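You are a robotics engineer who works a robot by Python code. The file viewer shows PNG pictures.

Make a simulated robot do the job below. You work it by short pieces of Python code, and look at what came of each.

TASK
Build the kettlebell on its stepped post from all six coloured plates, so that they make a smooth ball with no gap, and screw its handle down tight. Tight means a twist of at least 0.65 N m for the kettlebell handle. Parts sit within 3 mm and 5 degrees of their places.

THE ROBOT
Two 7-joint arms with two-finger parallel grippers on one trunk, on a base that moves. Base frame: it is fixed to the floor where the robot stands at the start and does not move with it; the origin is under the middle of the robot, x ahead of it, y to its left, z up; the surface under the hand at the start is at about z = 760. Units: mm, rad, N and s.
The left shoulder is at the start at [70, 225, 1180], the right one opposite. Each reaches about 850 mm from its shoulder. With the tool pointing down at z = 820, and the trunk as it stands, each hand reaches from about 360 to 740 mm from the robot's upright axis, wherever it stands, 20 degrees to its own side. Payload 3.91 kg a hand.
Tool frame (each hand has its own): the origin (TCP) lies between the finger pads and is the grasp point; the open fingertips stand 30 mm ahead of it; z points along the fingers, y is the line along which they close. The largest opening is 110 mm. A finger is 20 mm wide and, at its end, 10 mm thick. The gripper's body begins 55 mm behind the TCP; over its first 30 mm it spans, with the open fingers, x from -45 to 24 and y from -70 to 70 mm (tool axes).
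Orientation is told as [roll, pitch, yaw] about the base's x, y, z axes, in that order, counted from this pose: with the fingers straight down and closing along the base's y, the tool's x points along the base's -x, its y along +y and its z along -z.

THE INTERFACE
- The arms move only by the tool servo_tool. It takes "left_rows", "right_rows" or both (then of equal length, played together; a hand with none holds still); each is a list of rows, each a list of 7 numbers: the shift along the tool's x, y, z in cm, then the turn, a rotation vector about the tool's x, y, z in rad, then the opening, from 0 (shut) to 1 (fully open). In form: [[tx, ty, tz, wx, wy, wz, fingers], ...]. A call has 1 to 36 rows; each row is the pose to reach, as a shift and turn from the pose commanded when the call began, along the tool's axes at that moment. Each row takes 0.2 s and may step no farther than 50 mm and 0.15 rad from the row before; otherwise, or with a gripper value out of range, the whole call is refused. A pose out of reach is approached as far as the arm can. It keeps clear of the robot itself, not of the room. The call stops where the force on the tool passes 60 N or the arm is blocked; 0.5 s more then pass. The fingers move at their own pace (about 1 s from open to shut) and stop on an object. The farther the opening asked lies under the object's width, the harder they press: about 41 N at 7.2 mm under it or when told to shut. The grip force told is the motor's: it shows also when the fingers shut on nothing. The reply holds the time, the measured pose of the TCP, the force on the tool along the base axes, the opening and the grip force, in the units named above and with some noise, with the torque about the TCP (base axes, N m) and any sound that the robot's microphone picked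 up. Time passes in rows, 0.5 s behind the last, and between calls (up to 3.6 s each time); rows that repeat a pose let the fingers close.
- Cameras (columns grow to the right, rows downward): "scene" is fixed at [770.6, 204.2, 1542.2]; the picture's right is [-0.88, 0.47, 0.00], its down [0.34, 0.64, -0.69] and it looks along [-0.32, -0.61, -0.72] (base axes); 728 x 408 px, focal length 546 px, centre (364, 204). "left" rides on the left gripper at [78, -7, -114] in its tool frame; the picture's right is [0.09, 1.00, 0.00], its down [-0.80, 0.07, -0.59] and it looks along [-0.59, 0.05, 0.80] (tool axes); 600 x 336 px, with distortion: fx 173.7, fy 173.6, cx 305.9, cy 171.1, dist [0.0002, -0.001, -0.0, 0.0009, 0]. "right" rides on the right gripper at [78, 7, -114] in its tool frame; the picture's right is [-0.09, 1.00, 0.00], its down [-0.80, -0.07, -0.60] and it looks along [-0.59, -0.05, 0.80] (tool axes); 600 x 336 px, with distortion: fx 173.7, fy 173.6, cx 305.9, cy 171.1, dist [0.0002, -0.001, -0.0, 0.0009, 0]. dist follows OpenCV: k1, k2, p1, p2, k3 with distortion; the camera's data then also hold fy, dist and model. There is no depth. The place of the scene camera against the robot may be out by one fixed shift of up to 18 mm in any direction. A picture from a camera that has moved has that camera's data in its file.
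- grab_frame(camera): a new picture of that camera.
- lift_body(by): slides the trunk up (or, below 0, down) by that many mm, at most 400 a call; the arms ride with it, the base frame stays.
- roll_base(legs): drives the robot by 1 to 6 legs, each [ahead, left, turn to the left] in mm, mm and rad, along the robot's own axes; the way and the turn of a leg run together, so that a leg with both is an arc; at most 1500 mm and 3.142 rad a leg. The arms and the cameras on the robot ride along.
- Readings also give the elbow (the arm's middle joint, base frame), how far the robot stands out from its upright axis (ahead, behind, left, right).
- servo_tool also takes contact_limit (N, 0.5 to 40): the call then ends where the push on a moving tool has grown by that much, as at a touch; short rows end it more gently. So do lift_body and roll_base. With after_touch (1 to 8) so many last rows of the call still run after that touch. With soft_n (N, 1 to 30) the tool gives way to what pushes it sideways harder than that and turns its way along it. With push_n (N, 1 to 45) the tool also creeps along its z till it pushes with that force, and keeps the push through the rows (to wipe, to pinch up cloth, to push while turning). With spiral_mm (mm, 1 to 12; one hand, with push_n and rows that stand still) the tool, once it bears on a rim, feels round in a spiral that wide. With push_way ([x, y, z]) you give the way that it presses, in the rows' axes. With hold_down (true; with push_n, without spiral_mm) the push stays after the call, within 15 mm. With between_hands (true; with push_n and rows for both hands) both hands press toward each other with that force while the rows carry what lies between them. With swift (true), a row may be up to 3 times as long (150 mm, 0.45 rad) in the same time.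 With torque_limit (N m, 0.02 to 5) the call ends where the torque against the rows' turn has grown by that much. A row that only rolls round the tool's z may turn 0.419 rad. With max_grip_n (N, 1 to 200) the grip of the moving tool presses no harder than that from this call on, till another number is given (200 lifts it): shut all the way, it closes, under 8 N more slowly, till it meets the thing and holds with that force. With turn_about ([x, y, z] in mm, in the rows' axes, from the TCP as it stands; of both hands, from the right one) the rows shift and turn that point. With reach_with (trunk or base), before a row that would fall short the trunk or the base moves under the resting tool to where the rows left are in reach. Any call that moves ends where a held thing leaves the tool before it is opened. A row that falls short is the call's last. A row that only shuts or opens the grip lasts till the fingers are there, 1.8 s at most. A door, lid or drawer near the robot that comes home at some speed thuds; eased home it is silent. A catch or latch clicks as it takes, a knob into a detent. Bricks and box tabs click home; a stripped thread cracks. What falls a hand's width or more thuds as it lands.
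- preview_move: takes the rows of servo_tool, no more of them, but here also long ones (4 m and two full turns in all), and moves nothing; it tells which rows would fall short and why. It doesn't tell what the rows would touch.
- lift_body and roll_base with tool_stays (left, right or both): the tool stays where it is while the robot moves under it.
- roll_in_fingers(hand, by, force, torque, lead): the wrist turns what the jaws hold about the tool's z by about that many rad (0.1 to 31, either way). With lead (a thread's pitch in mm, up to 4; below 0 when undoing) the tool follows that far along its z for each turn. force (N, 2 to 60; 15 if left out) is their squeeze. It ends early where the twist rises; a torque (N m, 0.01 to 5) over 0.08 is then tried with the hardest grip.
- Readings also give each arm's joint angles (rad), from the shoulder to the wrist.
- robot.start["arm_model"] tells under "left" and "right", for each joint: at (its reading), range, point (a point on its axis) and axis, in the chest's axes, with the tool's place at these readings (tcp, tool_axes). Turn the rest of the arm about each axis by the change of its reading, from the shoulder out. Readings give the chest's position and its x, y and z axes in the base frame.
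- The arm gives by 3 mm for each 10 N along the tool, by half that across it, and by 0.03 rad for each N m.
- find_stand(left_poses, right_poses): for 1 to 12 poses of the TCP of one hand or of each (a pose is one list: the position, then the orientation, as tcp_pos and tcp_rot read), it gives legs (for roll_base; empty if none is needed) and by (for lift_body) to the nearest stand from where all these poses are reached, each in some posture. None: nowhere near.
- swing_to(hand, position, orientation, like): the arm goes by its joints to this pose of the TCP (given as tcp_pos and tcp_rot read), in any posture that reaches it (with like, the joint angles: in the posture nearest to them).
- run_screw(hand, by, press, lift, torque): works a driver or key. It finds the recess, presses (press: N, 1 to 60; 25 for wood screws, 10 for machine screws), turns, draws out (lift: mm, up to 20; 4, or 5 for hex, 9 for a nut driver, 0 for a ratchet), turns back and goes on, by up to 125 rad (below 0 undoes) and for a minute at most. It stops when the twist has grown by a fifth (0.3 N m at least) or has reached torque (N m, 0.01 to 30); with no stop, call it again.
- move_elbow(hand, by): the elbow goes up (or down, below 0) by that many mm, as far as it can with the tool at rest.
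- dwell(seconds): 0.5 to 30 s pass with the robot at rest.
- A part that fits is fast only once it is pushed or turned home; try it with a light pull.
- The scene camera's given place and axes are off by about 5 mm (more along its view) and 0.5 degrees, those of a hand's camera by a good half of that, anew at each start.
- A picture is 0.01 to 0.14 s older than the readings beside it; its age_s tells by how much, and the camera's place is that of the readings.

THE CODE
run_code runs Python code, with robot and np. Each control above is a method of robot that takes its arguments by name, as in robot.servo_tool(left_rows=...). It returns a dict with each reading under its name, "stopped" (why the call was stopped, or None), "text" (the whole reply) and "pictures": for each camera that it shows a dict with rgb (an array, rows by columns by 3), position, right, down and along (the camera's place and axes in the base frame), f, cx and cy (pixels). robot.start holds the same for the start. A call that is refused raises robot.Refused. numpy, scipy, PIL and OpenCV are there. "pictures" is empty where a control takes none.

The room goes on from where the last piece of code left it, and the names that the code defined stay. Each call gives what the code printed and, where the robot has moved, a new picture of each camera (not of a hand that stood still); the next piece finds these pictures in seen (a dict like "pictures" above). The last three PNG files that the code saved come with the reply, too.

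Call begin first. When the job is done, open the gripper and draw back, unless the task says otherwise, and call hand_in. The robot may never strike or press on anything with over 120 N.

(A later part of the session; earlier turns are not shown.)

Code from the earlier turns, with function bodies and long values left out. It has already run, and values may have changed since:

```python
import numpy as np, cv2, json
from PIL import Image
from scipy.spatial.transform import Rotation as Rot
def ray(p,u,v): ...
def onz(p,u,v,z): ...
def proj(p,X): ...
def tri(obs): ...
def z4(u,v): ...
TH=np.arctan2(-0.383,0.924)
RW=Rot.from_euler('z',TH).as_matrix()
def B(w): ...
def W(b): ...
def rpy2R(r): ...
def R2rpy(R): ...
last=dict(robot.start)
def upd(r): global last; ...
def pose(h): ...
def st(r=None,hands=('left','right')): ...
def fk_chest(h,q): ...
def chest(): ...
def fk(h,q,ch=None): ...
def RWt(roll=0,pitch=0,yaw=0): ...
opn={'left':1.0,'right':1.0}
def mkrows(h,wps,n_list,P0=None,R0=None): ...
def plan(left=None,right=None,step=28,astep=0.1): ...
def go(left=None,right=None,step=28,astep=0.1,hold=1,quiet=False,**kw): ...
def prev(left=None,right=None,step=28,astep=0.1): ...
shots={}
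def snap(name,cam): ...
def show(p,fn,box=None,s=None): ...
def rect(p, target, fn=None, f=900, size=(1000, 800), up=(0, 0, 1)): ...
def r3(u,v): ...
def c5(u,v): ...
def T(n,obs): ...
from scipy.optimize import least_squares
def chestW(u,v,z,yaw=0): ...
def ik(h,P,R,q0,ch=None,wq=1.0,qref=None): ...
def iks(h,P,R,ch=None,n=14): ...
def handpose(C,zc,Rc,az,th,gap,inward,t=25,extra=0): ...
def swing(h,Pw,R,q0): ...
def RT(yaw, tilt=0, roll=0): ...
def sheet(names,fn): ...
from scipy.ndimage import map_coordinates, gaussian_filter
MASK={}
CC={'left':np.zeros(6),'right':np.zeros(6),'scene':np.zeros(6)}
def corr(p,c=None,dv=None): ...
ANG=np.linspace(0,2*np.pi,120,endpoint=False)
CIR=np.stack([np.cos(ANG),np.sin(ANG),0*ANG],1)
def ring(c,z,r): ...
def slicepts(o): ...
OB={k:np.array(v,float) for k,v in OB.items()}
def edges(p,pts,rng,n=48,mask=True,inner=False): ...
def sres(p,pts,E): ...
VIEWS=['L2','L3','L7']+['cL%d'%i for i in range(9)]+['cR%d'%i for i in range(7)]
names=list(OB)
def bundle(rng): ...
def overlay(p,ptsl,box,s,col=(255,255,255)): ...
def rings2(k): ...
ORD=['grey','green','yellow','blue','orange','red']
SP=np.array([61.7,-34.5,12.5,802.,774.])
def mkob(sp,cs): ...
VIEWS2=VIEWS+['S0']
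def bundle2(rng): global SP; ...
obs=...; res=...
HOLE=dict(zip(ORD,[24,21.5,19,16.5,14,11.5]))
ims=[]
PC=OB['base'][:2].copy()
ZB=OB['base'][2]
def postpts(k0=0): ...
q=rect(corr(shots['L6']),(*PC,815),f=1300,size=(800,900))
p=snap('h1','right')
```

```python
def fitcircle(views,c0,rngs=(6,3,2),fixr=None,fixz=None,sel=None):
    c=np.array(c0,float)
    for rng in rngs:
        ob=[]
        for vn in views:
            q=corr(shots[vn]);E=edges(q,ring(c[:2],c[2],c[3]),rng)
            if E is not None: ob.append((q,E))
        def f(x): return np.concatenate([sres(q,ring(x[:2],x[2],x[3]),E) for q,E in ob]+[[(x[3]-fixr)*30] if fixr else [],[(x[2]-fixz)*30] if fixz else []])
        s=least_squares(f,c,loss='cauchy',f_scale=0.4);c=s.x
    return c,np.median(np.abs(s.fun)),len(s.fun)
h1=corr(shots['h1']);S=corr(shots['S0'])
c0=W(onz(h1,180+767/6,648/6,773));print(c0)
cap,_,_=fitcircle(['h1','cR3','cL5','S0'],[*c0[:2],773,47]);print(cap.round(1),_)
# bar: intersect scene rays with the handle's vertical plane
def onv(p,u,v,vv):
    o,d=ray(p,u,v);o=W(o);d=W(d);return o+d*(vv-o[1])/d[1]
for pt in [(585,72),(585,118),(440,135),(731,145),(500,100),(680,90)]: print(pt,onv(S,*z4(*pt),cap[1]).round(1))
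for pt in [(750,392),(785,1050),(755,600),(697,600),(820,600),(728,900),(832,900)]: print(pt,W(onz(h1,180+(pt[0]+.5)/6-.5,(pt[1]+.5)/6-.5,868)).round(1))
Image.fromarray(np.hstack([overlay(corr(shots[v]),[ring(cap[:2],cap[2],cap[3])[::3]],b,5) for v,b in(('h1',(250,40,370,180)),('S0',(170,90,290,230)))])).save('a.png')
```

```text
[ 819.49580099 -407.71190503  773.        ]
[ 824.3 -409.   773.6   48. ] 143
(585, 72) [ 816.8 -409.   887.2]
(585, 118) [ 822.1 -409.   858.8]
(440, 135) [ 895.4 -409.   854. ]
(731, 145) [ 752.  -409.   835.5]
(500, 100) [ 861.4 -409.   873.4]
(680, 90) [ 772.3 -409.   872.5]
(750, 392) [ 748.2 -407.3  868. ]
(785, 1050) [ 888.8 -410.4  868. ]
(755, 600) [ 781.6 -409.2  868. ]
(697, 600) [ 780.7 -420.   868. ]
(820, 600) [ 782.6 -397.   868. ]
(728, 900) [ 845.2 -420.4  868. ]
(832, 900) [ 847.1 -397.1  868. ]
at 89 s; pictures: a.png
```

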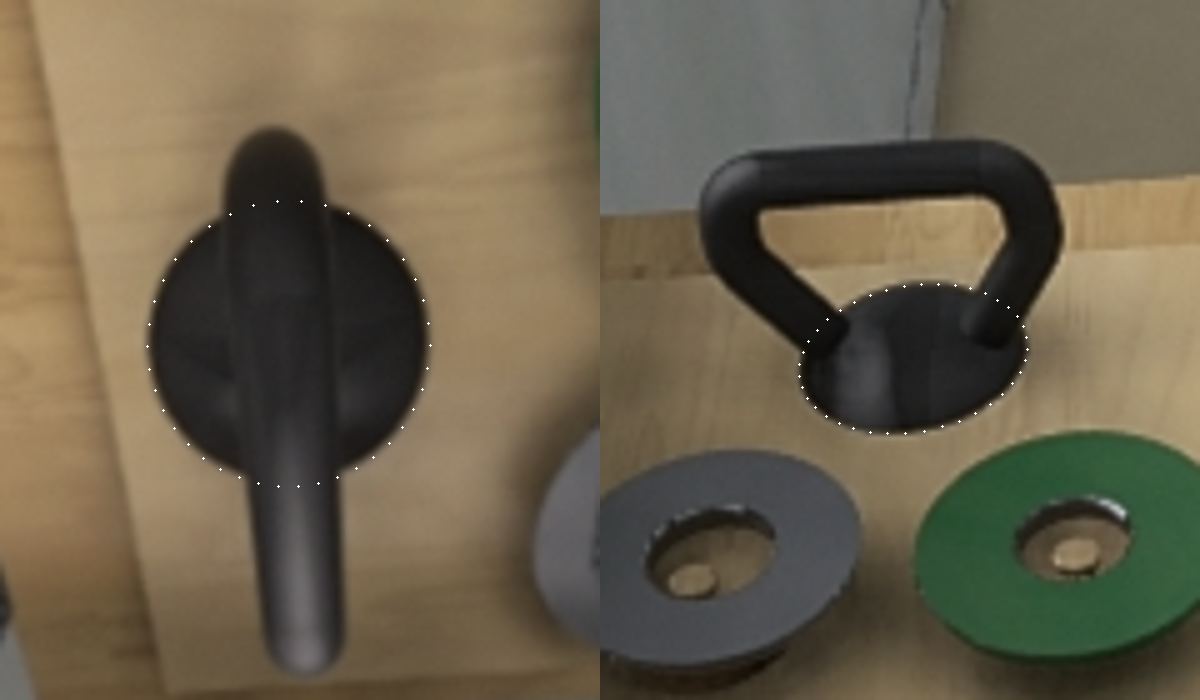

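```python
go(right=((823,-409,920),RT(0),0.55))
go(right=((823,-409,873),RT(0),0.55),step=15,contact_limit=10)
def grip(h,o,n=5,**kw):
    r=upd(robot.servo_tool(**{h+'_rows':[[0,0,0,0,0,0,o]]*n},**kw));opn[h]=o;st(r,(h,));return r
grip('right',0.0,6)
def rel(dl=None,dr=None,n=None,step=10,hold=1,quiet=False,**kw):
    rows={}
    ds={h:np.array(d,float) for h,d in(('left',dl),('right',dr)) if d is not None}
    n=n or max(1,int(np.ceil(max(np.linalg.norm(d) for d in ds.values())/step)))
    for h,d in ds.items():
        R=pose(h)[1];t=R.T@B(d)/10;rr=[]
        for i in range(1,n+1):
            s=i/n
            if n>=4: s=0.4*s+0.6*(0.5-0.5*np.cos(np.pi*s))
            rr.append([float(x) for x in t*s]+[0,0,0,opn[h]])
        rows[h+'_rows']=rr+[rr[-1]]*hold
    r=upd(robot.servo_tool(**rows,**kw))
    if not quiet: st(r,tuple(ds))
    extra=[l for l in r['text'].split('\n') if not any(l.startswith(x) for x in ('time','left_','right_','trunk travel','robot x','stands out','chest ','left joints allow','right joints allow'))]
    if extra: print('  >>',extra)
    return r
rel(dr=(0,0,30),step=6,hold=3)
```

```text
right W [ 823.6 -409.3  920.8] rpyW [-0.001  0.004  0.001] F [0.6 0.  0.7] T [0. 0. 0.] gap 60.8 gf 0.1 q [ 1.85  0.2  -2.52  0.55 -1.32  0.9   1.9 ]
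  >> ["right joints allow a turn about the tool's z of: [1.222, -4.887]"]
right W [ 823.3 -408.9  870.8] rpyW [-0.003 -0.002 -0.005] F [-0.6  0.2  0.4] T [-0.   -0.02  0.  ] gap 60.8 gf 0.0 q [ 1.77  0.25 -2.41  0.58 -1.26  0.75  1.95]
  >> ["right joints allow a turn about the tool's z of: [1.222, -5.061]"]
right W [ 824.4 -411.2  871. ] rpyW [-0.003  0.004 -0.003] F [-0.5 -2.6  0.3] T [ 0.1  -0.12 -0.1 ] gap 24.0 gf 41.3 q [ 1.77  0.24 -2.42  0.56 -1.27  0.77  1.94]
right W [ 822.7 -409.4  902.2] rpyW [-0.001  0.004 -0.003] F [ -0.2   0.5 -11.7] T [-0.    0.01 -0.02] gap 24.0 gf 41.1 q [ 1.83  0.24 -2.42  0.58 -1.33  0.79  1.91]
at 97 s; pictures: scene, right
```

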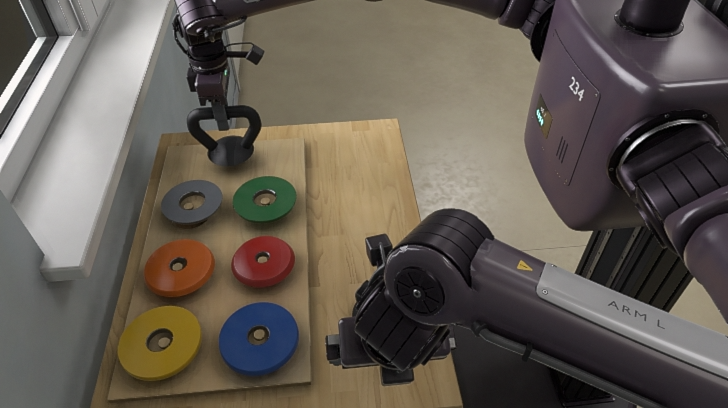

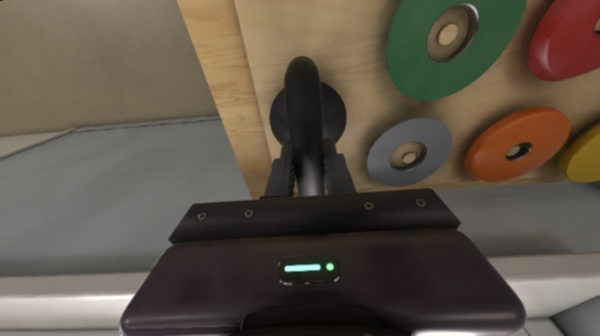

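```python
go(right=((560,-445,900),RT(0)),step=18)
go(right=((560,-445,872),RT(0)),step=10)
r=rel(dr=(0,0,-20),step=2,contact_limit=7)
print(robot.dwell(seconds=0.5)['right_force'])
```

```text
right W [ 560.4 -444.3  895.4] rpyW [ 0.001 -0.008 -0.004] F [ -0.3  -0.4 -11.1] T [ 0.02 -0.    0.01] gap 24.0 gf 41.3 q [ 2.31  1.24 -2.27  2.07 -1.47  0.19  2.34]
  >> ["right joints allow a turn about the tool's z of: [0.524, -5.236]"]
right W [ 558.4 -444.7  874.6] rpyW [ 0.001  0.001 -0.003] F [  0.3  -0.3 -11. ] T [0.   0.02 0.01] gap 24.0 gf 41.2 q [ 2.27  1.24 -2.3   2.06 -1.41  0.16  2.33]
  >> ["right joints allow a turn about the tool's z of: [0.524, -5.236]"]
STOPPED: stopped in row 10 (right hand): the force on the tool changed by as much as was asked; the commanded pose now lies on the row's line, as far along as the tool got
right W [ 559.5 -445.5  860.6] rpyW [-0.002  0.001 -0.003] F [ 0.1 -1.2 -9.3] T [-0.03 -0.02 -0.02] gap 24.0 gf 41.1 q [ 2.22  1.23 -2.31  2.05 -1.38  0.12  2.33]
  >> ["stopped in row 10 (right hand): the force on the tool changed by as much as was asked; the commanded pose now lies on the row's line, as far along as the tool got"]
[-1.4, -1.4, -10.0]
at 106 s; pictures: scene, right
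```

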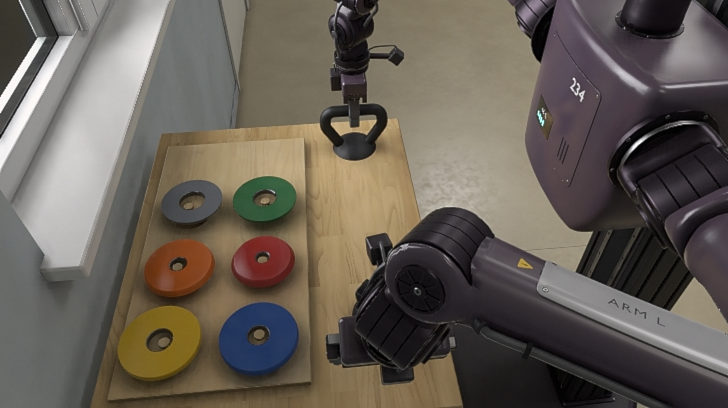

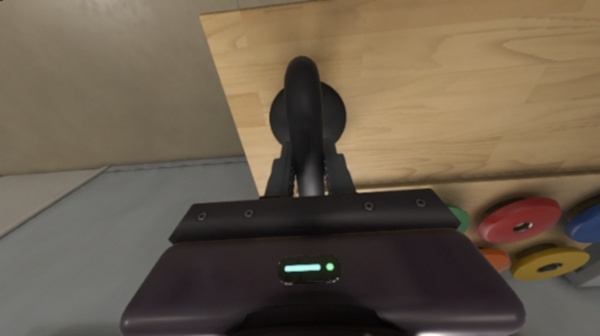

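```python
r=rel(dr=(0,0,-2.5),step=1,hold=3)
grip('right',0.6,5)
rel(dr=(0,0,65),step=15)
p=snap('h2','right')
```

```text
right W [ 559.6 -444.9  859.5] rpyW [-0.002 -0.001 -0.003] F [-2.  -1.2 -3.9] T [ 0.04 -0.07 -0.05] gap 24.0 gf 40.7 q [ 2.22  1.23 -2.31  2.05 -1.37  0.12  2.33]
right W [ 559.4 -444.6  859.9] rpyW [ 0.    -0.001 -0.001] F [-0.3  0.3  0.7] T [ 0.02  0.01 -0.01] gap 66.0 gf 0.0 q [ 2.22  1.24 -2.31  2.05 -1.38  0.12  2.33]
right W [ 559.6 -445.4  922.7] rpyW [ 0.    -0.001 -0.001] F [-0.4 -0.5  0.3] T [ 0.02  0.01 -0.02] gap 66.0 gf 0.0 q [ 2.46  1.2  -2.38  2.06 -1.48  0.28  2.33]
at 111 s; pictures: scene, right
```

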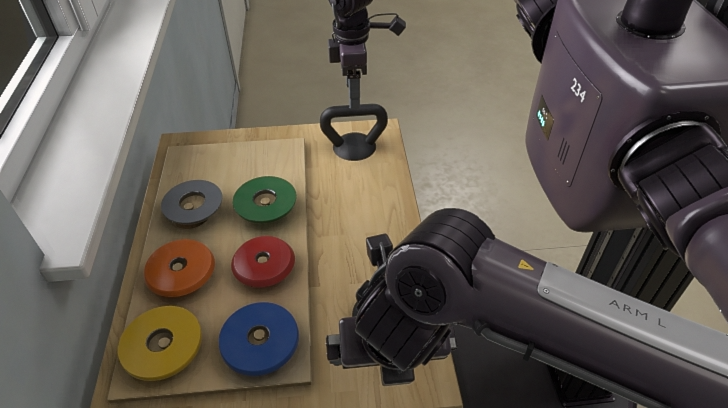

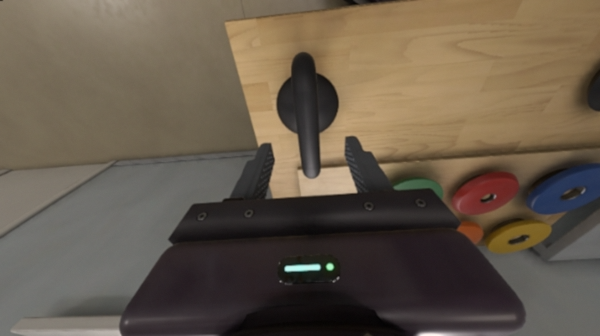

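```python
GAP=72;THL=np.radians(22);THR=np.radians(22);AZ=0.08
def pair(C,zc,Rc,t,extra=0,dz=0,gap=None,thl=None,thr=None,az=None):
    gap=gap or GAP;az=AZ if az is None else az
    PL,RL=handpose(C,zc+dz,Rc,np.pi/2+az,thl or THL,gap,True,t)
    PR,RR=handpose(C,zc+dz,Rc,-np.pi/2-az,thr or THR,gap,False,t)
    return (PL+[0,extra,0],RL,gap/110),(PR-[0,extra,0],RR,gap/110)
def basepos(): return np.array([*W([*last['robot x, y, heading'][:2],0])[:2],last['robot x, y, heading'][2]-TH])
def drive(u,v,**kw):
    b=basepos();d=np.array([u-b[0],v-b[1]]);c,s=np.cos(b[2]),np.sin(b[2])
    r=upd(robot.roll_base(legs=[[float(c*d[0]+s*d[1]),float(-s*d[0]+c*d[1]),0.0]],**kw));st(r);print('base',basepos().round(3),'chest z',last['chest position'][2]);return r
l,r_=pair((740,-109),802.5,57.4,21,extra=20,dz=110)
prev(left=l,right=r_)
go(left=l,right=r_)
drive(192,-270)
```

```text
every row is in reach
left W [735.8 -24.6 927.1] rpyW [-0.003  0.383  1.648] F [ 0.7  0.4 -1.2] T [-0.01 -0.05  0.01] gap 72.1 gf 0.1 q [ 1.99  0.48 -2.05  1.43 -0.96  0.58 -1.98]
right W [ 734.5 -189.3  927.5] rpyW [ 0.006 -0.383  1.492] F [-0.4 -0.4 -0.3] T [-0.06  0.01  0.  ] gap 71.5 gf 0.0 q [ 2.06  0.47 -2.17  1.46 -0.85  0.63  1.23]
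  >> ["left joints allow a turn about the tool's z of: [1.396, -5.236]", "right joints allow a turn about the tool's z of: [2.094, -4.538]"]
left W [ 772.5 -187.8  927.6] rpyW [-0.005  0.382  1.65 ] F [ 0.3 -0.4  0.1] T [0.01 0.06 0.  ] gap 72.1 gf 0.1 q [ 1.99  0.48 -2.05  1.43 -0.96  0.58 -1.98]
right W [ 772.4 -352.1  926.4] rpyW [ 0.008 -0.385  1.495] F [ 0.3  0.  -0.6] T [-0.01 -0.01  0.01] gap 71.5 gf 0.1 q [ 2.06  0.47 -2.17  1.46 -0.85  0.63  1.23]
base [ 1.98004e+02 -2.73204e+02  1.80000e-02] chest z 1119.4
at 118 s; pictures: scene, right, left
```

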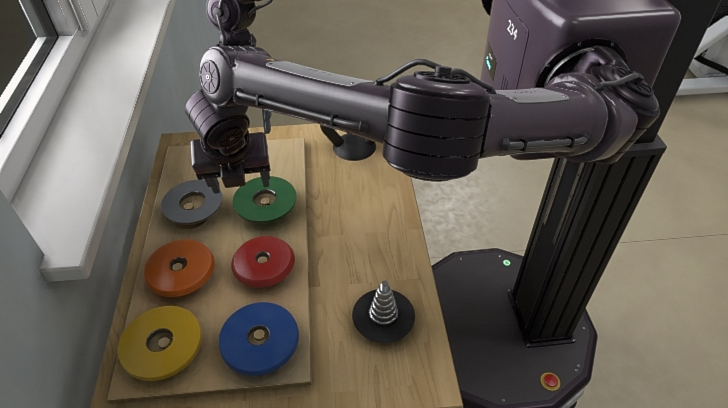

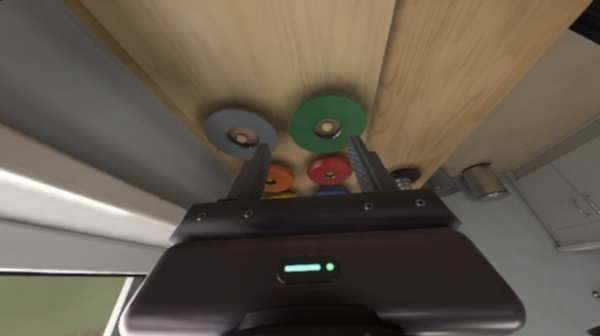

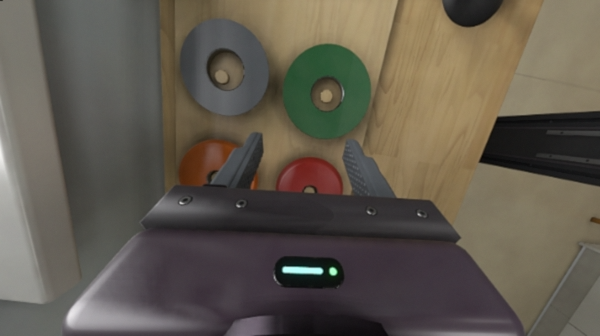

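```python
def go2(l,r_,fix=True,**kw):
    r=go(left=l,right=r_,**kw)
    if fix and not r.get('stopped'):
        e=max(np.linalg.norm(W(pose('left')[0])-l[0]),np.linalg.norm(W(pose('right')[0])-r_[0]))
        if e>1.2: r=go(left=l,right=r_,hold=2)
    print('err',(W(pose('left')[0])-l[0]).round(1),(W(pose('right')[0])-r_[0]).round(1));return r
def fitplate(ps,k,c0,fitz=False,rngs=(5,2),tilt=False):
    # ps: list of raw pictures; returns centre (u,v,ztop)
    o=OB[k].copy();o[:3]=c0
    for rng in rngs:
        ob=[(corr(p),) for p in ps];ob=[(q,edges(q,slicepts(o),rng,mask=MASKON)) for (q,) in ob];ob=[x for x in ob if x[1] is not None]
        def f(x):
            oo=o.copy();oo[:len(x)]=x;return np.concatenate([sres(q,slicepts(oo),E) for q,E in ob])
        s=least_squares(f,o[:3 if fitz else 2],loss='cauchy',f_scale=0.4);o[:len(s.x)]=s.x
    return o[:3],round(float(np.median(np.abs(s.fun))),2),len(s.fun)
MASKON=True
C=OB['grey'][:2]
l,r_=pair(C,802.5,57.4,21,extra=10,dz=45)
prev(left=l,right=r_)
go2(l,r_)
a=snap('g1L','left');b=snap('g1R','right')
print(fitplate([a],'grey',OB['grey'][:3]),fitplate([a],'grey',OB['grey'][:3],True),fitplate([b],'grey',OB['grey'][:3]))
def fing(h,gap=None):
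    P,R=pose(h);g=(gap or last[h+'_finger_gap'])/2
    return np.array([P+R@[x,sy*y,z] for sy in(-1,1) for x in(-10,10) for y in(g,g+10) for z in(30,20,10)])
def both(pts,fn='a.png'):
    ims=[]
    for h in('left','right'):
        q=corr(snap('tmp',h));ims.append(overlay(q,pts+[fing('left'),fing('right')],(170,20 if h=='left' else 60,440,200),5))
    Image.fromarray(np.vstack(ims)).save(fn)
both(rings2('grey'))
```

```text
every row is in reach
left W [ 880.1 -197.9  863.6] rpyW [0.004 0.384 1.653] F [-0.2 -1.  -0.5] T [0.01 0.03 0.  ] gap 72.1 gf 0.1 q [ 1.74  0.04 -2.29  0.63 -0.84  0.92 -2.14]
right W [ 881.  -341.   863.1] rpyW [ 0.    -0.379  1.488] F [-0.8 -0.3  0.2] T [ 0.01 -0.01 -0.02] gap 71.5 gf 0.0 q [ 1.77  0.09 -2.32  0.72 -0.76  0.9   1.08]
  >> ["left joints allow a turn about the tool's z of: [1.222, -5.411]", "right joints allow a turn about the tool's z of: [2.269, -4.363]"]
left W [ 882.9 -198.1  863.1] rpyW [-0.004  0.384  1.646] F [ 0.4 -0.1 -0.1] T [-0.   -0.02 -0.02] gap 72.1 gf 0.0 q [ 1.74  0.04 -2.29  0.62 -0.83  0.92 -2.14]
right W [ 883.2 -340.9  863.6] rpyW [ 1.000e-03 -3.790e-01  1.488e+00] F [0.4 0.7 0.3] T [ 0.03  0.02 -0.02] gap 71.5 gf 0.2 q [ 1.77  0.09 -2.33  0.7  -0.76  0.92  1.08]
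  >> ["left joints allow a turn about the tool's z of: [1.222, -5.411]", "right joints allow a turn about the tool's z of: [2.269, -4.363]"]
err [ 0.7 -0.1 -0.1] [1.1 0.5 0.4]
(array([ 886.45458919, -269.08590493,  802.81861823]), 0.29, 48) (array([ 886.48327881, -269.76403767,  801.46336034]), 0.06, 48) (array([ 888.05975508, -269.0085371 ,  802.81861823]), 0.21, 24)
at 121 s; pictures: scene, right, left, a.png
```

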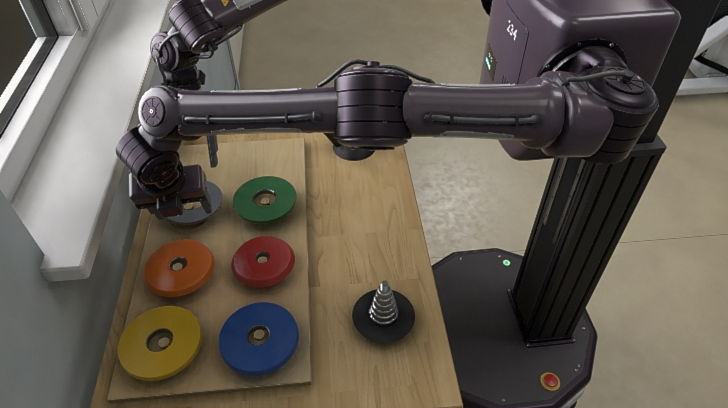

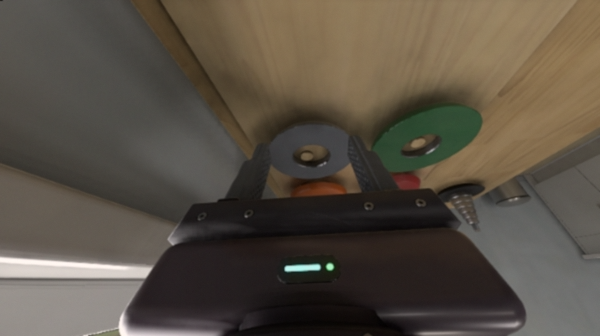

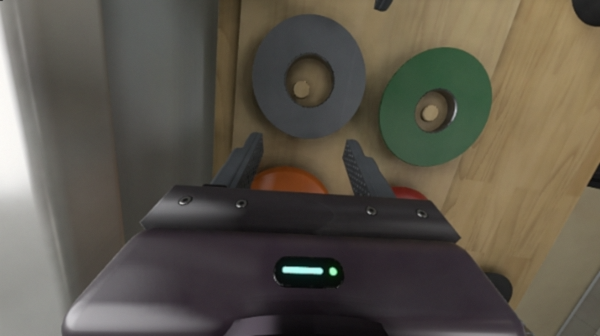

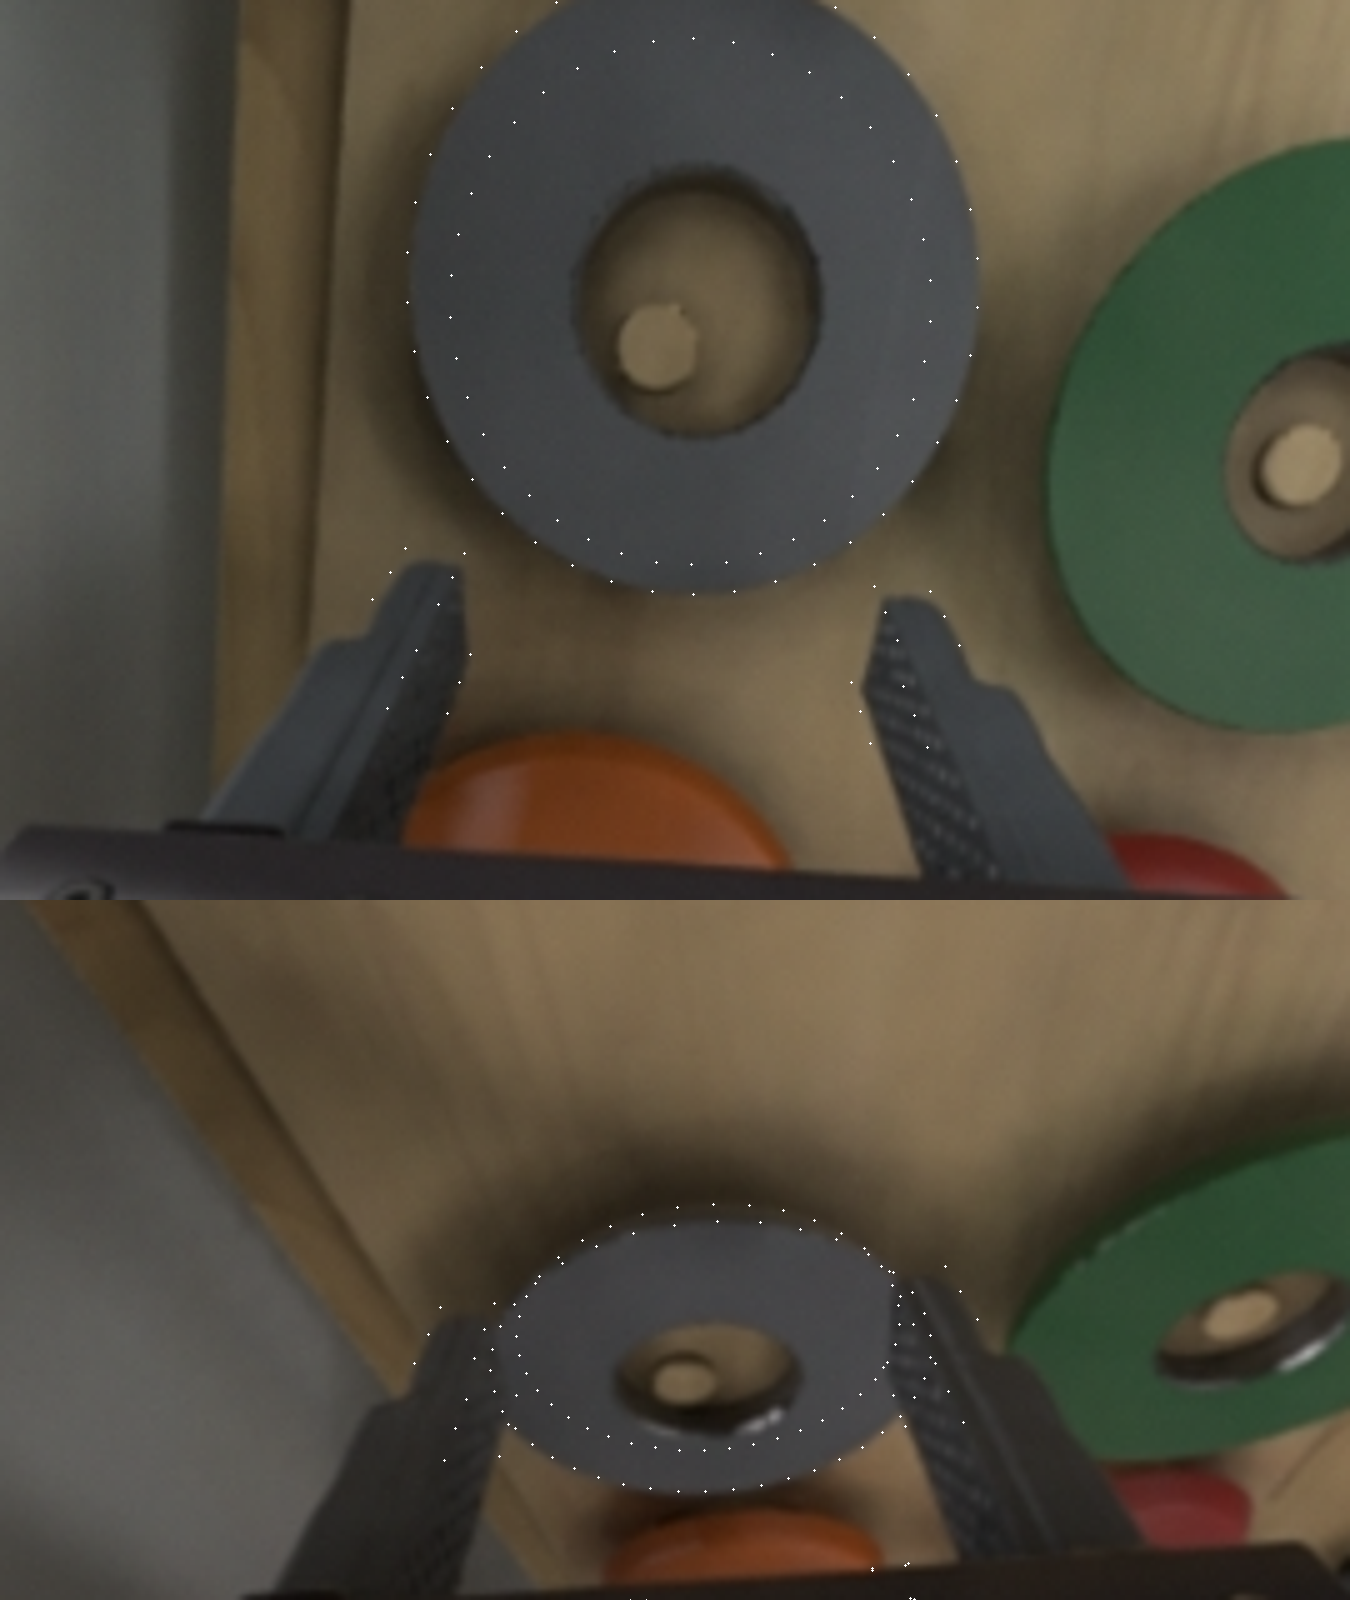

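```python
C=np.array([887.0,-269.5])
l,r_=pair(C,802.0,57.4,21,extra=8)
go2(l,r_,step=10,contact_limit=6)
rel(dl=(0,-7,0),dr=(0,7,0),step=1.5,hold=2)
rel(dl=(0,-2,0),dr=(0,2,0),step=1,hold=3)
print('nominal contact',pair(C,802.0,57.4,21)[0][0].round(1),pair(C,802.0,57.4,21)[1][0].round(1))
```

```text
left W [ 883.  -199.3  816.6] rpyW [-0.003  0.384  1.646] F [-0.6 -0.7  0.6] T [-0.02 -0.01 -0.03] gap 72.1 gf 0.2 q [ 1.64  0.02 -2.31  0.57 -0.76  0.89 -2.13]
right W [ 881.6 -340.7  819. ] rpyW [-0.003 -0.388  1.492] F [ 0.2 -0.5 -0.1] T [-0.01  0.01  0.03] gap 71.5 gf 0.0 q [ 1.67  0.08 -2.32  0.66 -0.71  0.87  1.07]
  >> ["left joints allow a turn about the tool's z of: [1.222, -5.236]", "right joints allow a turn about the tool's z of: [2.269, -4.363]"]
left W [ 882.2 -198.5  818.1] rpyW [0.006 0.383 1.66 ] F [ 0.1  0.4 -0.3] T [-0.02 -0.01 -0.01] gap 72.1 gf 0.0 q [ 1.64  0.02 -2.32  0.56 -0.77  0.91 -2.12]
right W [ 882.6 -338.3  817.3] rpyW [-0.003 -0.388  1.492] F [ 0.5  0.1 -0.1] T [-0.01 -0.    0.05] gap 71.5 gf 0.0 q [ 1.67  0.07 -2.33  0.65 -0.71  0.87  1.08]
  >> ["left joints allow a turn about the tool's z of: [1.222, -5.236]", "right joints allow a turn about the tool's z of: [2.269, -4.363]"]
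err [0.1 1.3 0.4] [ 0.6  0.8 -0.4]
left W [ 881.4 -208.3  819.6] rpyW [0.006 0.383 1.66 ] F [-0.5 -1.2  0.4] T [-0.04  0.01 -0.01] gap 72.1 gf 0.0 q [ 1.64 -0.   -2.32  0.55 -0.77  0.91 -2.11]
right W [ 881.2 -330.7  815.8] rpyW [-0.003 -0.388  1.492] F [-0.5 -0.2  0.1] T [-0.01  0.01  0.  ] gap 71.5 gf 0.0 q [ 1.66  0.05 -2.32  0.64 -0.71  0.87  1.08]
left W [ 880.9 -208.1  819.3] rpyW [0.006 0.381 1.661] F [0.6 1.4 1.7] T [ 0.04 -0.02  0.06] gap 72.2 gf 0.6 q [ 1.64  0.   -2.31  0.56 -0.77  0.9  -2.1 ]
right W [ 882.5 -329.4  815. ] rpyW [-0.004 -0.384  1.489] F [ 0.7 -3.1  0.4] T [-0.09 -0.01 -0.03] gap 71.8 gf 1.0 q [ 1.66  0.05 -2.32  0.64 -0.72  0.87  1.08]
nominal contact [ 882.1 -207.9  817.7] [ 882.1 -331.1  817.7]
at 127 s; pictures: scene, right, left
```

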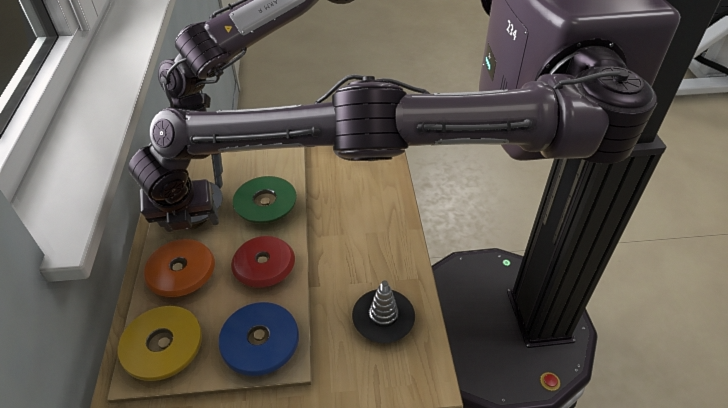

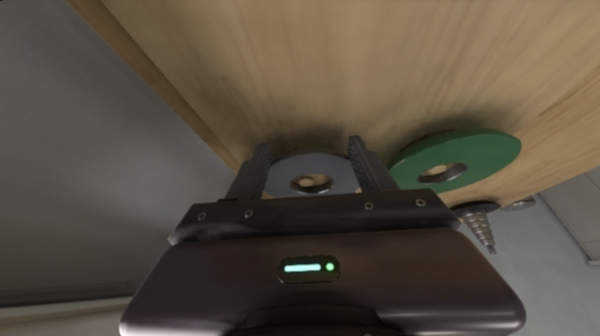

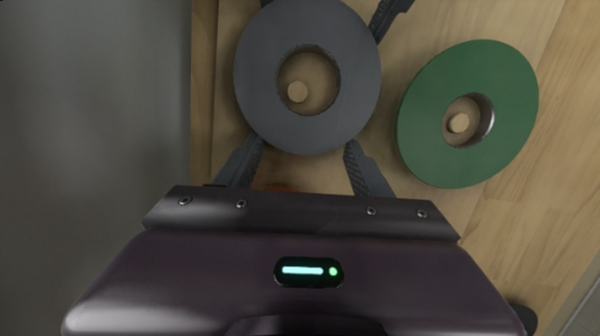

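```python
def midpoint():
    PL,PR=pose('left')[0],pose('right')[0];m=(PL+PR)/2;m[2]-=20
    return [float(x) for x in pose('right')[1].T@(m-PR)]
def carry(d,f=22,n=None,step=8,hold=2,**kw):
    return rel(dl=d,dr=d,n=n,step=step,hold=hold,push_n=f,between_hands=True,turn_about=midpoint(),**kw)
r=carry((0,0,0),f=22,n=3)
print(r['text'])
```

```text
left W [ 882.6 -209.4  818.3] rpyW [0.003 0.356 1.668] F [-0.8 21.6 -0.9] T [ 0.45  0.04 -0.11] gap 72.7 gf 3.6 q [ 1.64 -0.02 -2.34  0.54 -0.78  0.91 -2.09]
right W [ 883.2 -328.1  816.6] rpyW [-0.007 -0.365  1.485] F [ -0.2 -21.2  -2.2] T [-0.43 -0.01  0.13] gap 72.8 gf 4.1 q [ 1.66  0.03 -2.33  0.62 -0.73  0.86  1.09]
time: 127.7
left_tcp_pos: [735.2, -531.4, 818.3]
left_tcp_rot: [0.003, 0.356, 1.275]
left_force: [7.5, 20.3, -0.9]
left_mean force: [5.71, 15.42, -0.62]
left_wrist_torque: [0.43, -0.13, -0.11]
left_finger_gap: 72.7
left_gripper_force: 3.6
left_joint angles: [1.641, -0.023, -2.337, 0.538, -0.775, 0.908, -2.093]
left_elbow: [492.0, -271.9, 1124.8]
right_tcp_pos: [690.3, -641.3, 816.6]
right_tcp_rot: [-0.007, -0.365, 1.092]
right_force: [-8.3, -19.5, -2.2]
right_mean force: [-6.69, -15.67, -1.59]
right_wrist_torque: [-0.4, 0.15, 0.13]
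right_finger_gap: 72.8
right_gripper_force: 4.1
right_joint angles: [1.663, 0.031, -2.332, 0.623, -0.73, 0.864, 1.089]
right_elbow: [335.9, -664.8, 1135.1]
left joints allow a turn about the tool's z of: [1.222, -5.236]
right joints allow a turn about the tool's z of: [2.094, -4.363]
trunk travel left (down, up): [-614.0, 326.0]
robot x, y, heading: [78.3, -328.3, -0.375]
stands out: [746.0, 265.0, 290.0, 299.0]
chest position: [80.4, -327.7, 1119.2]
chest axes: [[0.9278, -0.3731, -0.0064], [0.3731, 0.9278, 0.0002], [0.0059, -0.0026, 1.0]]
at 128 s; pictures: scene
```

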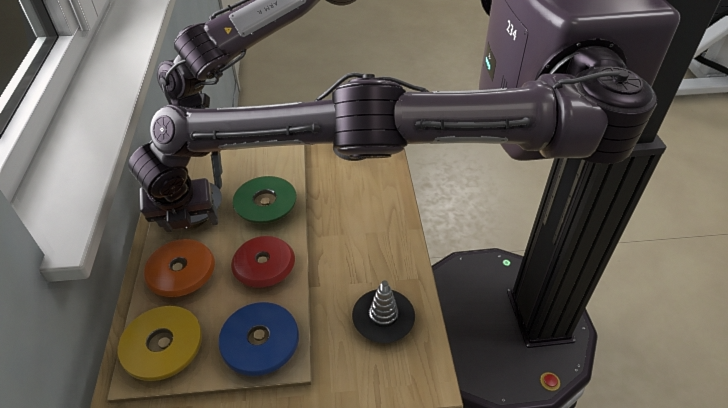

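```python
def lift(by,**kw):
    r=upd(robot.lift_body(by=float(by),**kw));st(r);print('chest z',last['chest position'][2]);return r
def dw(s=0.5):
    r=upd(robot.dwell(seconds=s));
    FL=W(r.get('left_mean force',r['left_force']));FR=W(r.get('right_mean force',r['right_force']))
    print('mean FL',FL.round(1),'FR',FR.round(1),'sum',(FL+FR).round(1));return FL,FR
lift(10);dw(1.0)
a=snap('tmp','left')
MASKON=True
print(fitplate([a],'grey',[*C,812],True))
```

```text
left W [ 880.3 -208.6  827.1] rpyW [0.005 0.358 1.673] F [ 0.1 21.2 -3.5] T [ 0.49  0.04 -0.11] gap 72.8 gf 3.6 q [ 1.65 -0.01 -2.35  0.56 -0.75  0.91 -2.06]
right W [ 882.4 -327.1  825.3] rpyW [-0.005 -0.363  1.485] F [ -0.6 -20.5  -3.9] T [-0.43 -0.01  0.12] gap 72.8 gf 4.3 q [ 1.66  0.03 -2.33  0.62 -0.74  0.86  1.08]
chest z 1126.3
mean FL [ 0.3 21.3 -3.3] FR [ -0.2 -21.5  -3. ] sum [ 0.1 -0.3 -6.4]
(array([ 888.0225711 , -269.05110254,  810.43540449]), 0.07, 37)
at 129 s; pictures: scene, right, left
```

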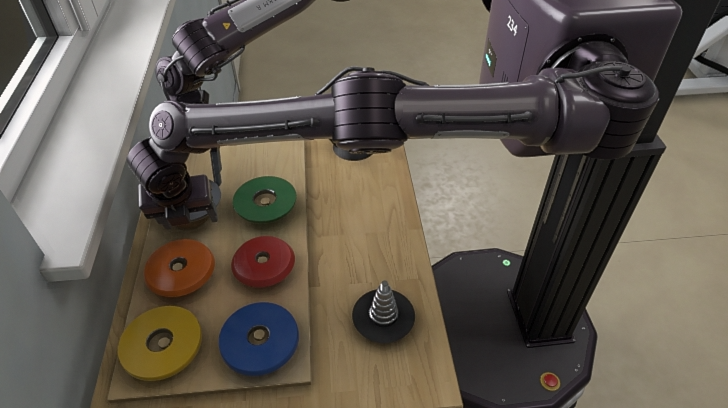

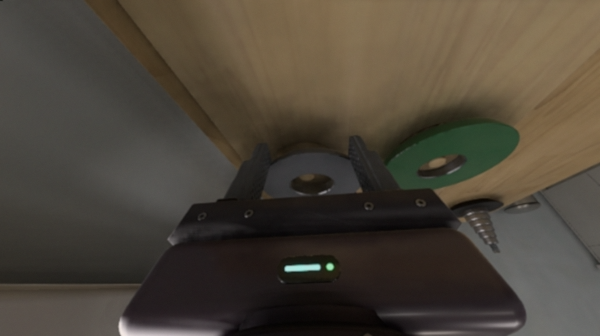

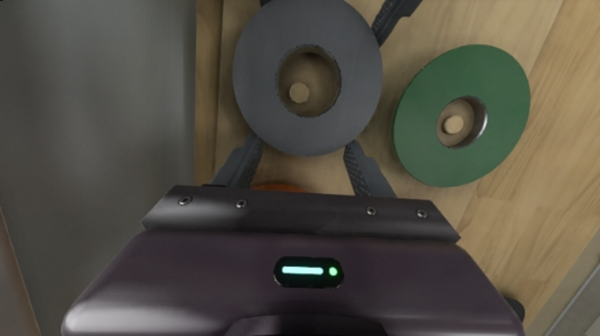

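```python
def platest(k,c0):
    a=snap('tmp','left');c,e,n=fitplate([a],k,c0,True,rngs=(7,3,2));P,R=pose('left')
    print(k,'at',c.round(1),e,n,'in left tool',(R.T@(B(c)-P)).round(1));return c,a
HOLD={}
def remember(c): P,R=pose('left');HOLD['x']=R.T@(B(c)-P)
def predicted(): P,R=pose('left');return W(P+R@HOLD['x'])
c,_=platest('grey',[888,-269,810.4]);remember(c)
lift(85)
c,_=platest('grey',predicted())
b=basepos();drive(b[0]+670-c[0],b[1]+PC[1]-c[1])
c,a=platest('grey',predicted());dw()
print(fitplate([a],'base',OB['base'][:3]))
```

```text
grey at [ 888.  -269.   810.5] 0.08 37 in left tool [51.1 -1.5 36.7]
left W [ 883.1 -207.8  910.1] rpyW [0.007 0.357 1.672] F [ 0.5 20.9 -3.4] T [ 0.46  0.07 -0.01] gap 73.0 gf 5.0 q [ 1.64 -0.02 -2.34  0.54 -0.77  0.91 -2.08]
right W [ 883.2 -326.9  909.2] rpyW [-0.004 -0.363  1.482] F [  1.  -21.4  -3. ] T [-0.43 -0.01  0.02] gap 73.0 gf 4.9 q [ 1.66  0.02 -2.32  0.61 -0.75  0.86  1.07]
chest z 1212.3
grey at [ 888.3 -268.8  893.6] 0.1 37 in left tool [51.6  0.7 36.9]
left W [665.4  57.6 912.5] rpyW [0.005 0.356 1.675] F [ 0.4 21.5 -2.9] T [0.49 0.08 0.05] gap 73.1 gf 4.5 q [ 1.64 -0.02 -2.34  0.55 -0.77  0.9  -2.08]
right W [666.4 -59.9 909.3] rpyW [-1.000e-03 -3.580e-01  1.483e+00] F [  0.2 -22.1  -3.1] T [-0.46 -0.04  0.04] gap 72.9 gf 5.1 q [ 1.66  0.02 -2.33  0.59 -0.75  0.88  1.07]
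base [-2.2461e+01 -8.2280e+00  1.1000e-02] chest z 1212.8
grey at [669.7  -2.8 895.7] 0.12 37 in left tool [50.8  1.8 36.8]
mean FL [-0.5 21.4 -3.2] FR [  0.2 -21.4  -3.2] sum [-0.3 -0.  -6.4]
(array([550.55647902,   1.99497489, 775.33325895]), 0.04, 19)
at 135 s; pictures: scene, right, left
```

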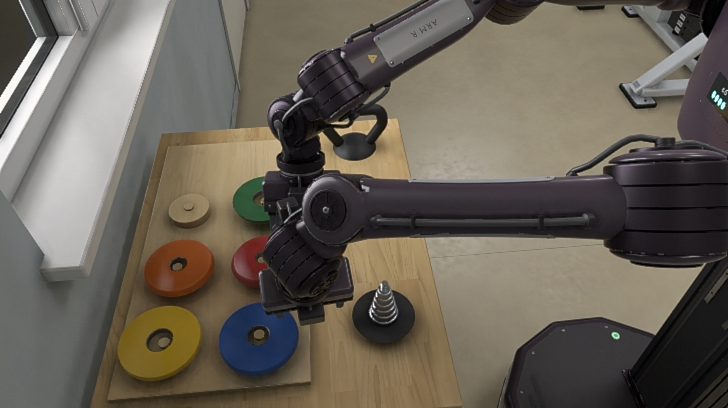

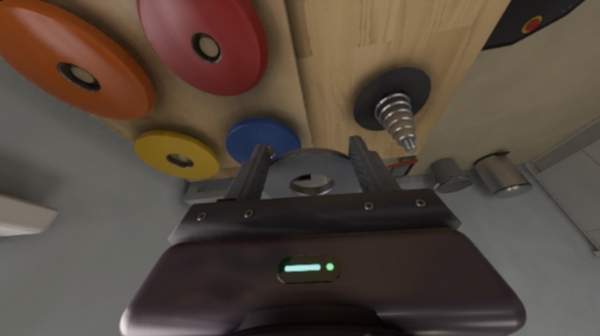

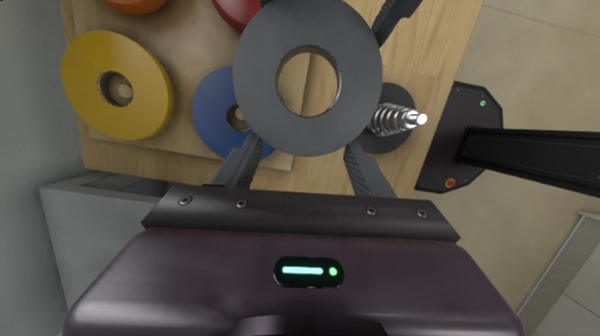

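```python
for i in range(5):
    g=robot.grab_frame(camera='left');p=g['pictures']['left']
    print(g.get('time'),W(p['position']).round(1),np.round(p['along'],4),g.get('left_tcp_pos'),g.get('left_tcp_rot'))
for i in range(4):
    g=robot.dwell(seconds=0.5);print(g['time'],g['left_tcp_pos'],g['left_tcp_rot'],g['left_joint angles'],g['robot x, y, heading'])
```

```text
None [ 674.4   23.7 1046.2] [ 0.0256  0.2806 -0.9595] None None
None [ 674.4   23.7 1046.2] [ 0.0256  0.2806 -0.9595] None None
None [ 674.4   23.7 1046.2] [ 0.0256  0.2806 -0.9595] None None
None [ 674.4   23.7 1046.2] [ 0.0256  0.2806 -0.9595] None None
None [ 674.4   23.7 1046.2] [ 0.0256  0.2806 -0.9595] None None
135.0 [636.8, -201.9, 912.6] [0.006, 0.357, 1.28] [1.644, -0.021, -2.342, 0.545, -0.77, 0.906, -2.08] [-24.0, 1.0, -0.382]
135.5 [636.8, -201.9, 912.6] [0.006, 0.357, 1.28] [1.644, -0.021, -2.342, 0.545, -0.77, 0.906, -2.08] [-24.0, 1.0, -0.382]
136.1 [636.8, -202.0, 912.6] [0.006, 0.357, 1.28] [1.644, -0.021, -2.342, 0.545, -0.77, 0.906, -2.08] [-23.9, 1.0, -0.382]
136.6 [636.8, -202.0, 912.6] [0.006, 0.357, 1.28] [1.644, -0.021, -2.342, 0.545, -0.77, 0.906, -2.08] [-23.9, 1.0, -0.382]
at 137 s; pictures: scene
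```

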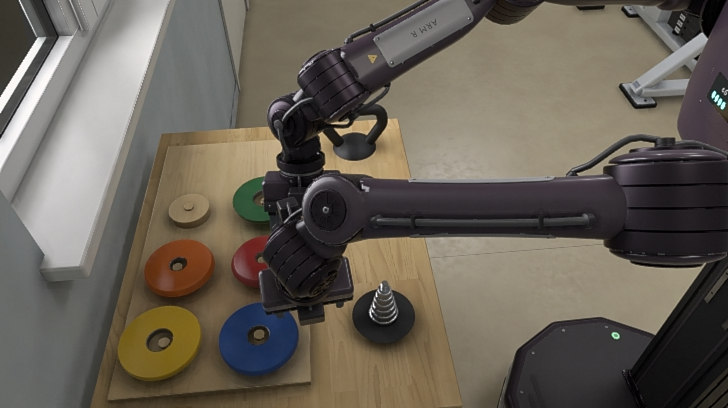

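```python
def postpts(k0=0): return [ring(PC,ZB+12.5*(i+1)-2,23.5-2.5*i)[::4] for i in range(k0,6)]+[ring(PC,863,6)[::8]]
ZB=774.3;PC=np.array([550.7,2.4])
def look(k,fn='a.png',k0=0):
    dw();c,a=platest(k,predicted());remember(c)
    b=snap('tmpR','right');o=OB[k].copy();o[:3]=c
    pts=[ring(c[:2],c[2],o[3])[::3],ring(c[:2],c[2],HOLE[k]+1)[::4]]
    i1=overlay(corr(a),pts,(230,0,390,160),6);
    q=corr(a)
    for P in [ring(PC,863,6)[::8],ring(PC,847,11)[::6]]:
        for u,v in proj(q,P): cv2.circle(i1,(int((u-230+.5)*6),int((v+.5)*6)),2,(255,0,0),-1)
    i2=overlay(corr(b),postpts(k0)+pts[:1],(255,90,365,200),6,(255,0,0))
    i2=np.pad(i2,((0,i1.shape[0]-i2.shape[0]),(0,0),(0,0)))
    Image.fromarray(np.hstack([i1,i2])).save(fn);print('offset from post',(c[:2]-PC).round(1),'top z',c[2].round(1));return c
dw();c,_=platest('grey',predicted());remember(c)
carry((PC[0]-c[0],PC[1]-c[1],0),step=10)
c=look('grey')
```

```text
mean FL [-0.5 21.9 -3.1] FR [  0.1 -21.7  -3.5] sum [-0.4  0.2 -6.6]
grey at [669.7  -2.7 896.1] 0.11 36 in left tool [50.5  1.8 36.6]
left W [541.4  63.2 909.9] rpyW [0.01  0.35  1.678] F [-0.7 22.3 -2.8] T [0.56 0.03 0.04] gap 73.2 gf 5.3 q [ 1.78  0.42 -2.09  1.41 -0.84  0.4  -1.95]
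right W [543.9 -55.  908.3] rpyW [ 0.004 -0.354  1.482] F [  0.  -23.3  -3.2] T [-0.44 -0.02  0.  ] gap 72.9 gf 5.8 q [ 1.77  0.42 -2.07  1.42 -0.84  0.39  1.2 ]
mean FL [-0.2 21.9 -3.4] FR [ -0.2 -22.8  -3.4] sum [-0.4 -1.  -6.8]
grey at [547.    2.8 892.9] 0.09 34 in left tool [51.   0.5 36.8]
offset from post [-3.7  0.4] top z 892.9
at 141 s; pictures: scene, right, left, a.png
```

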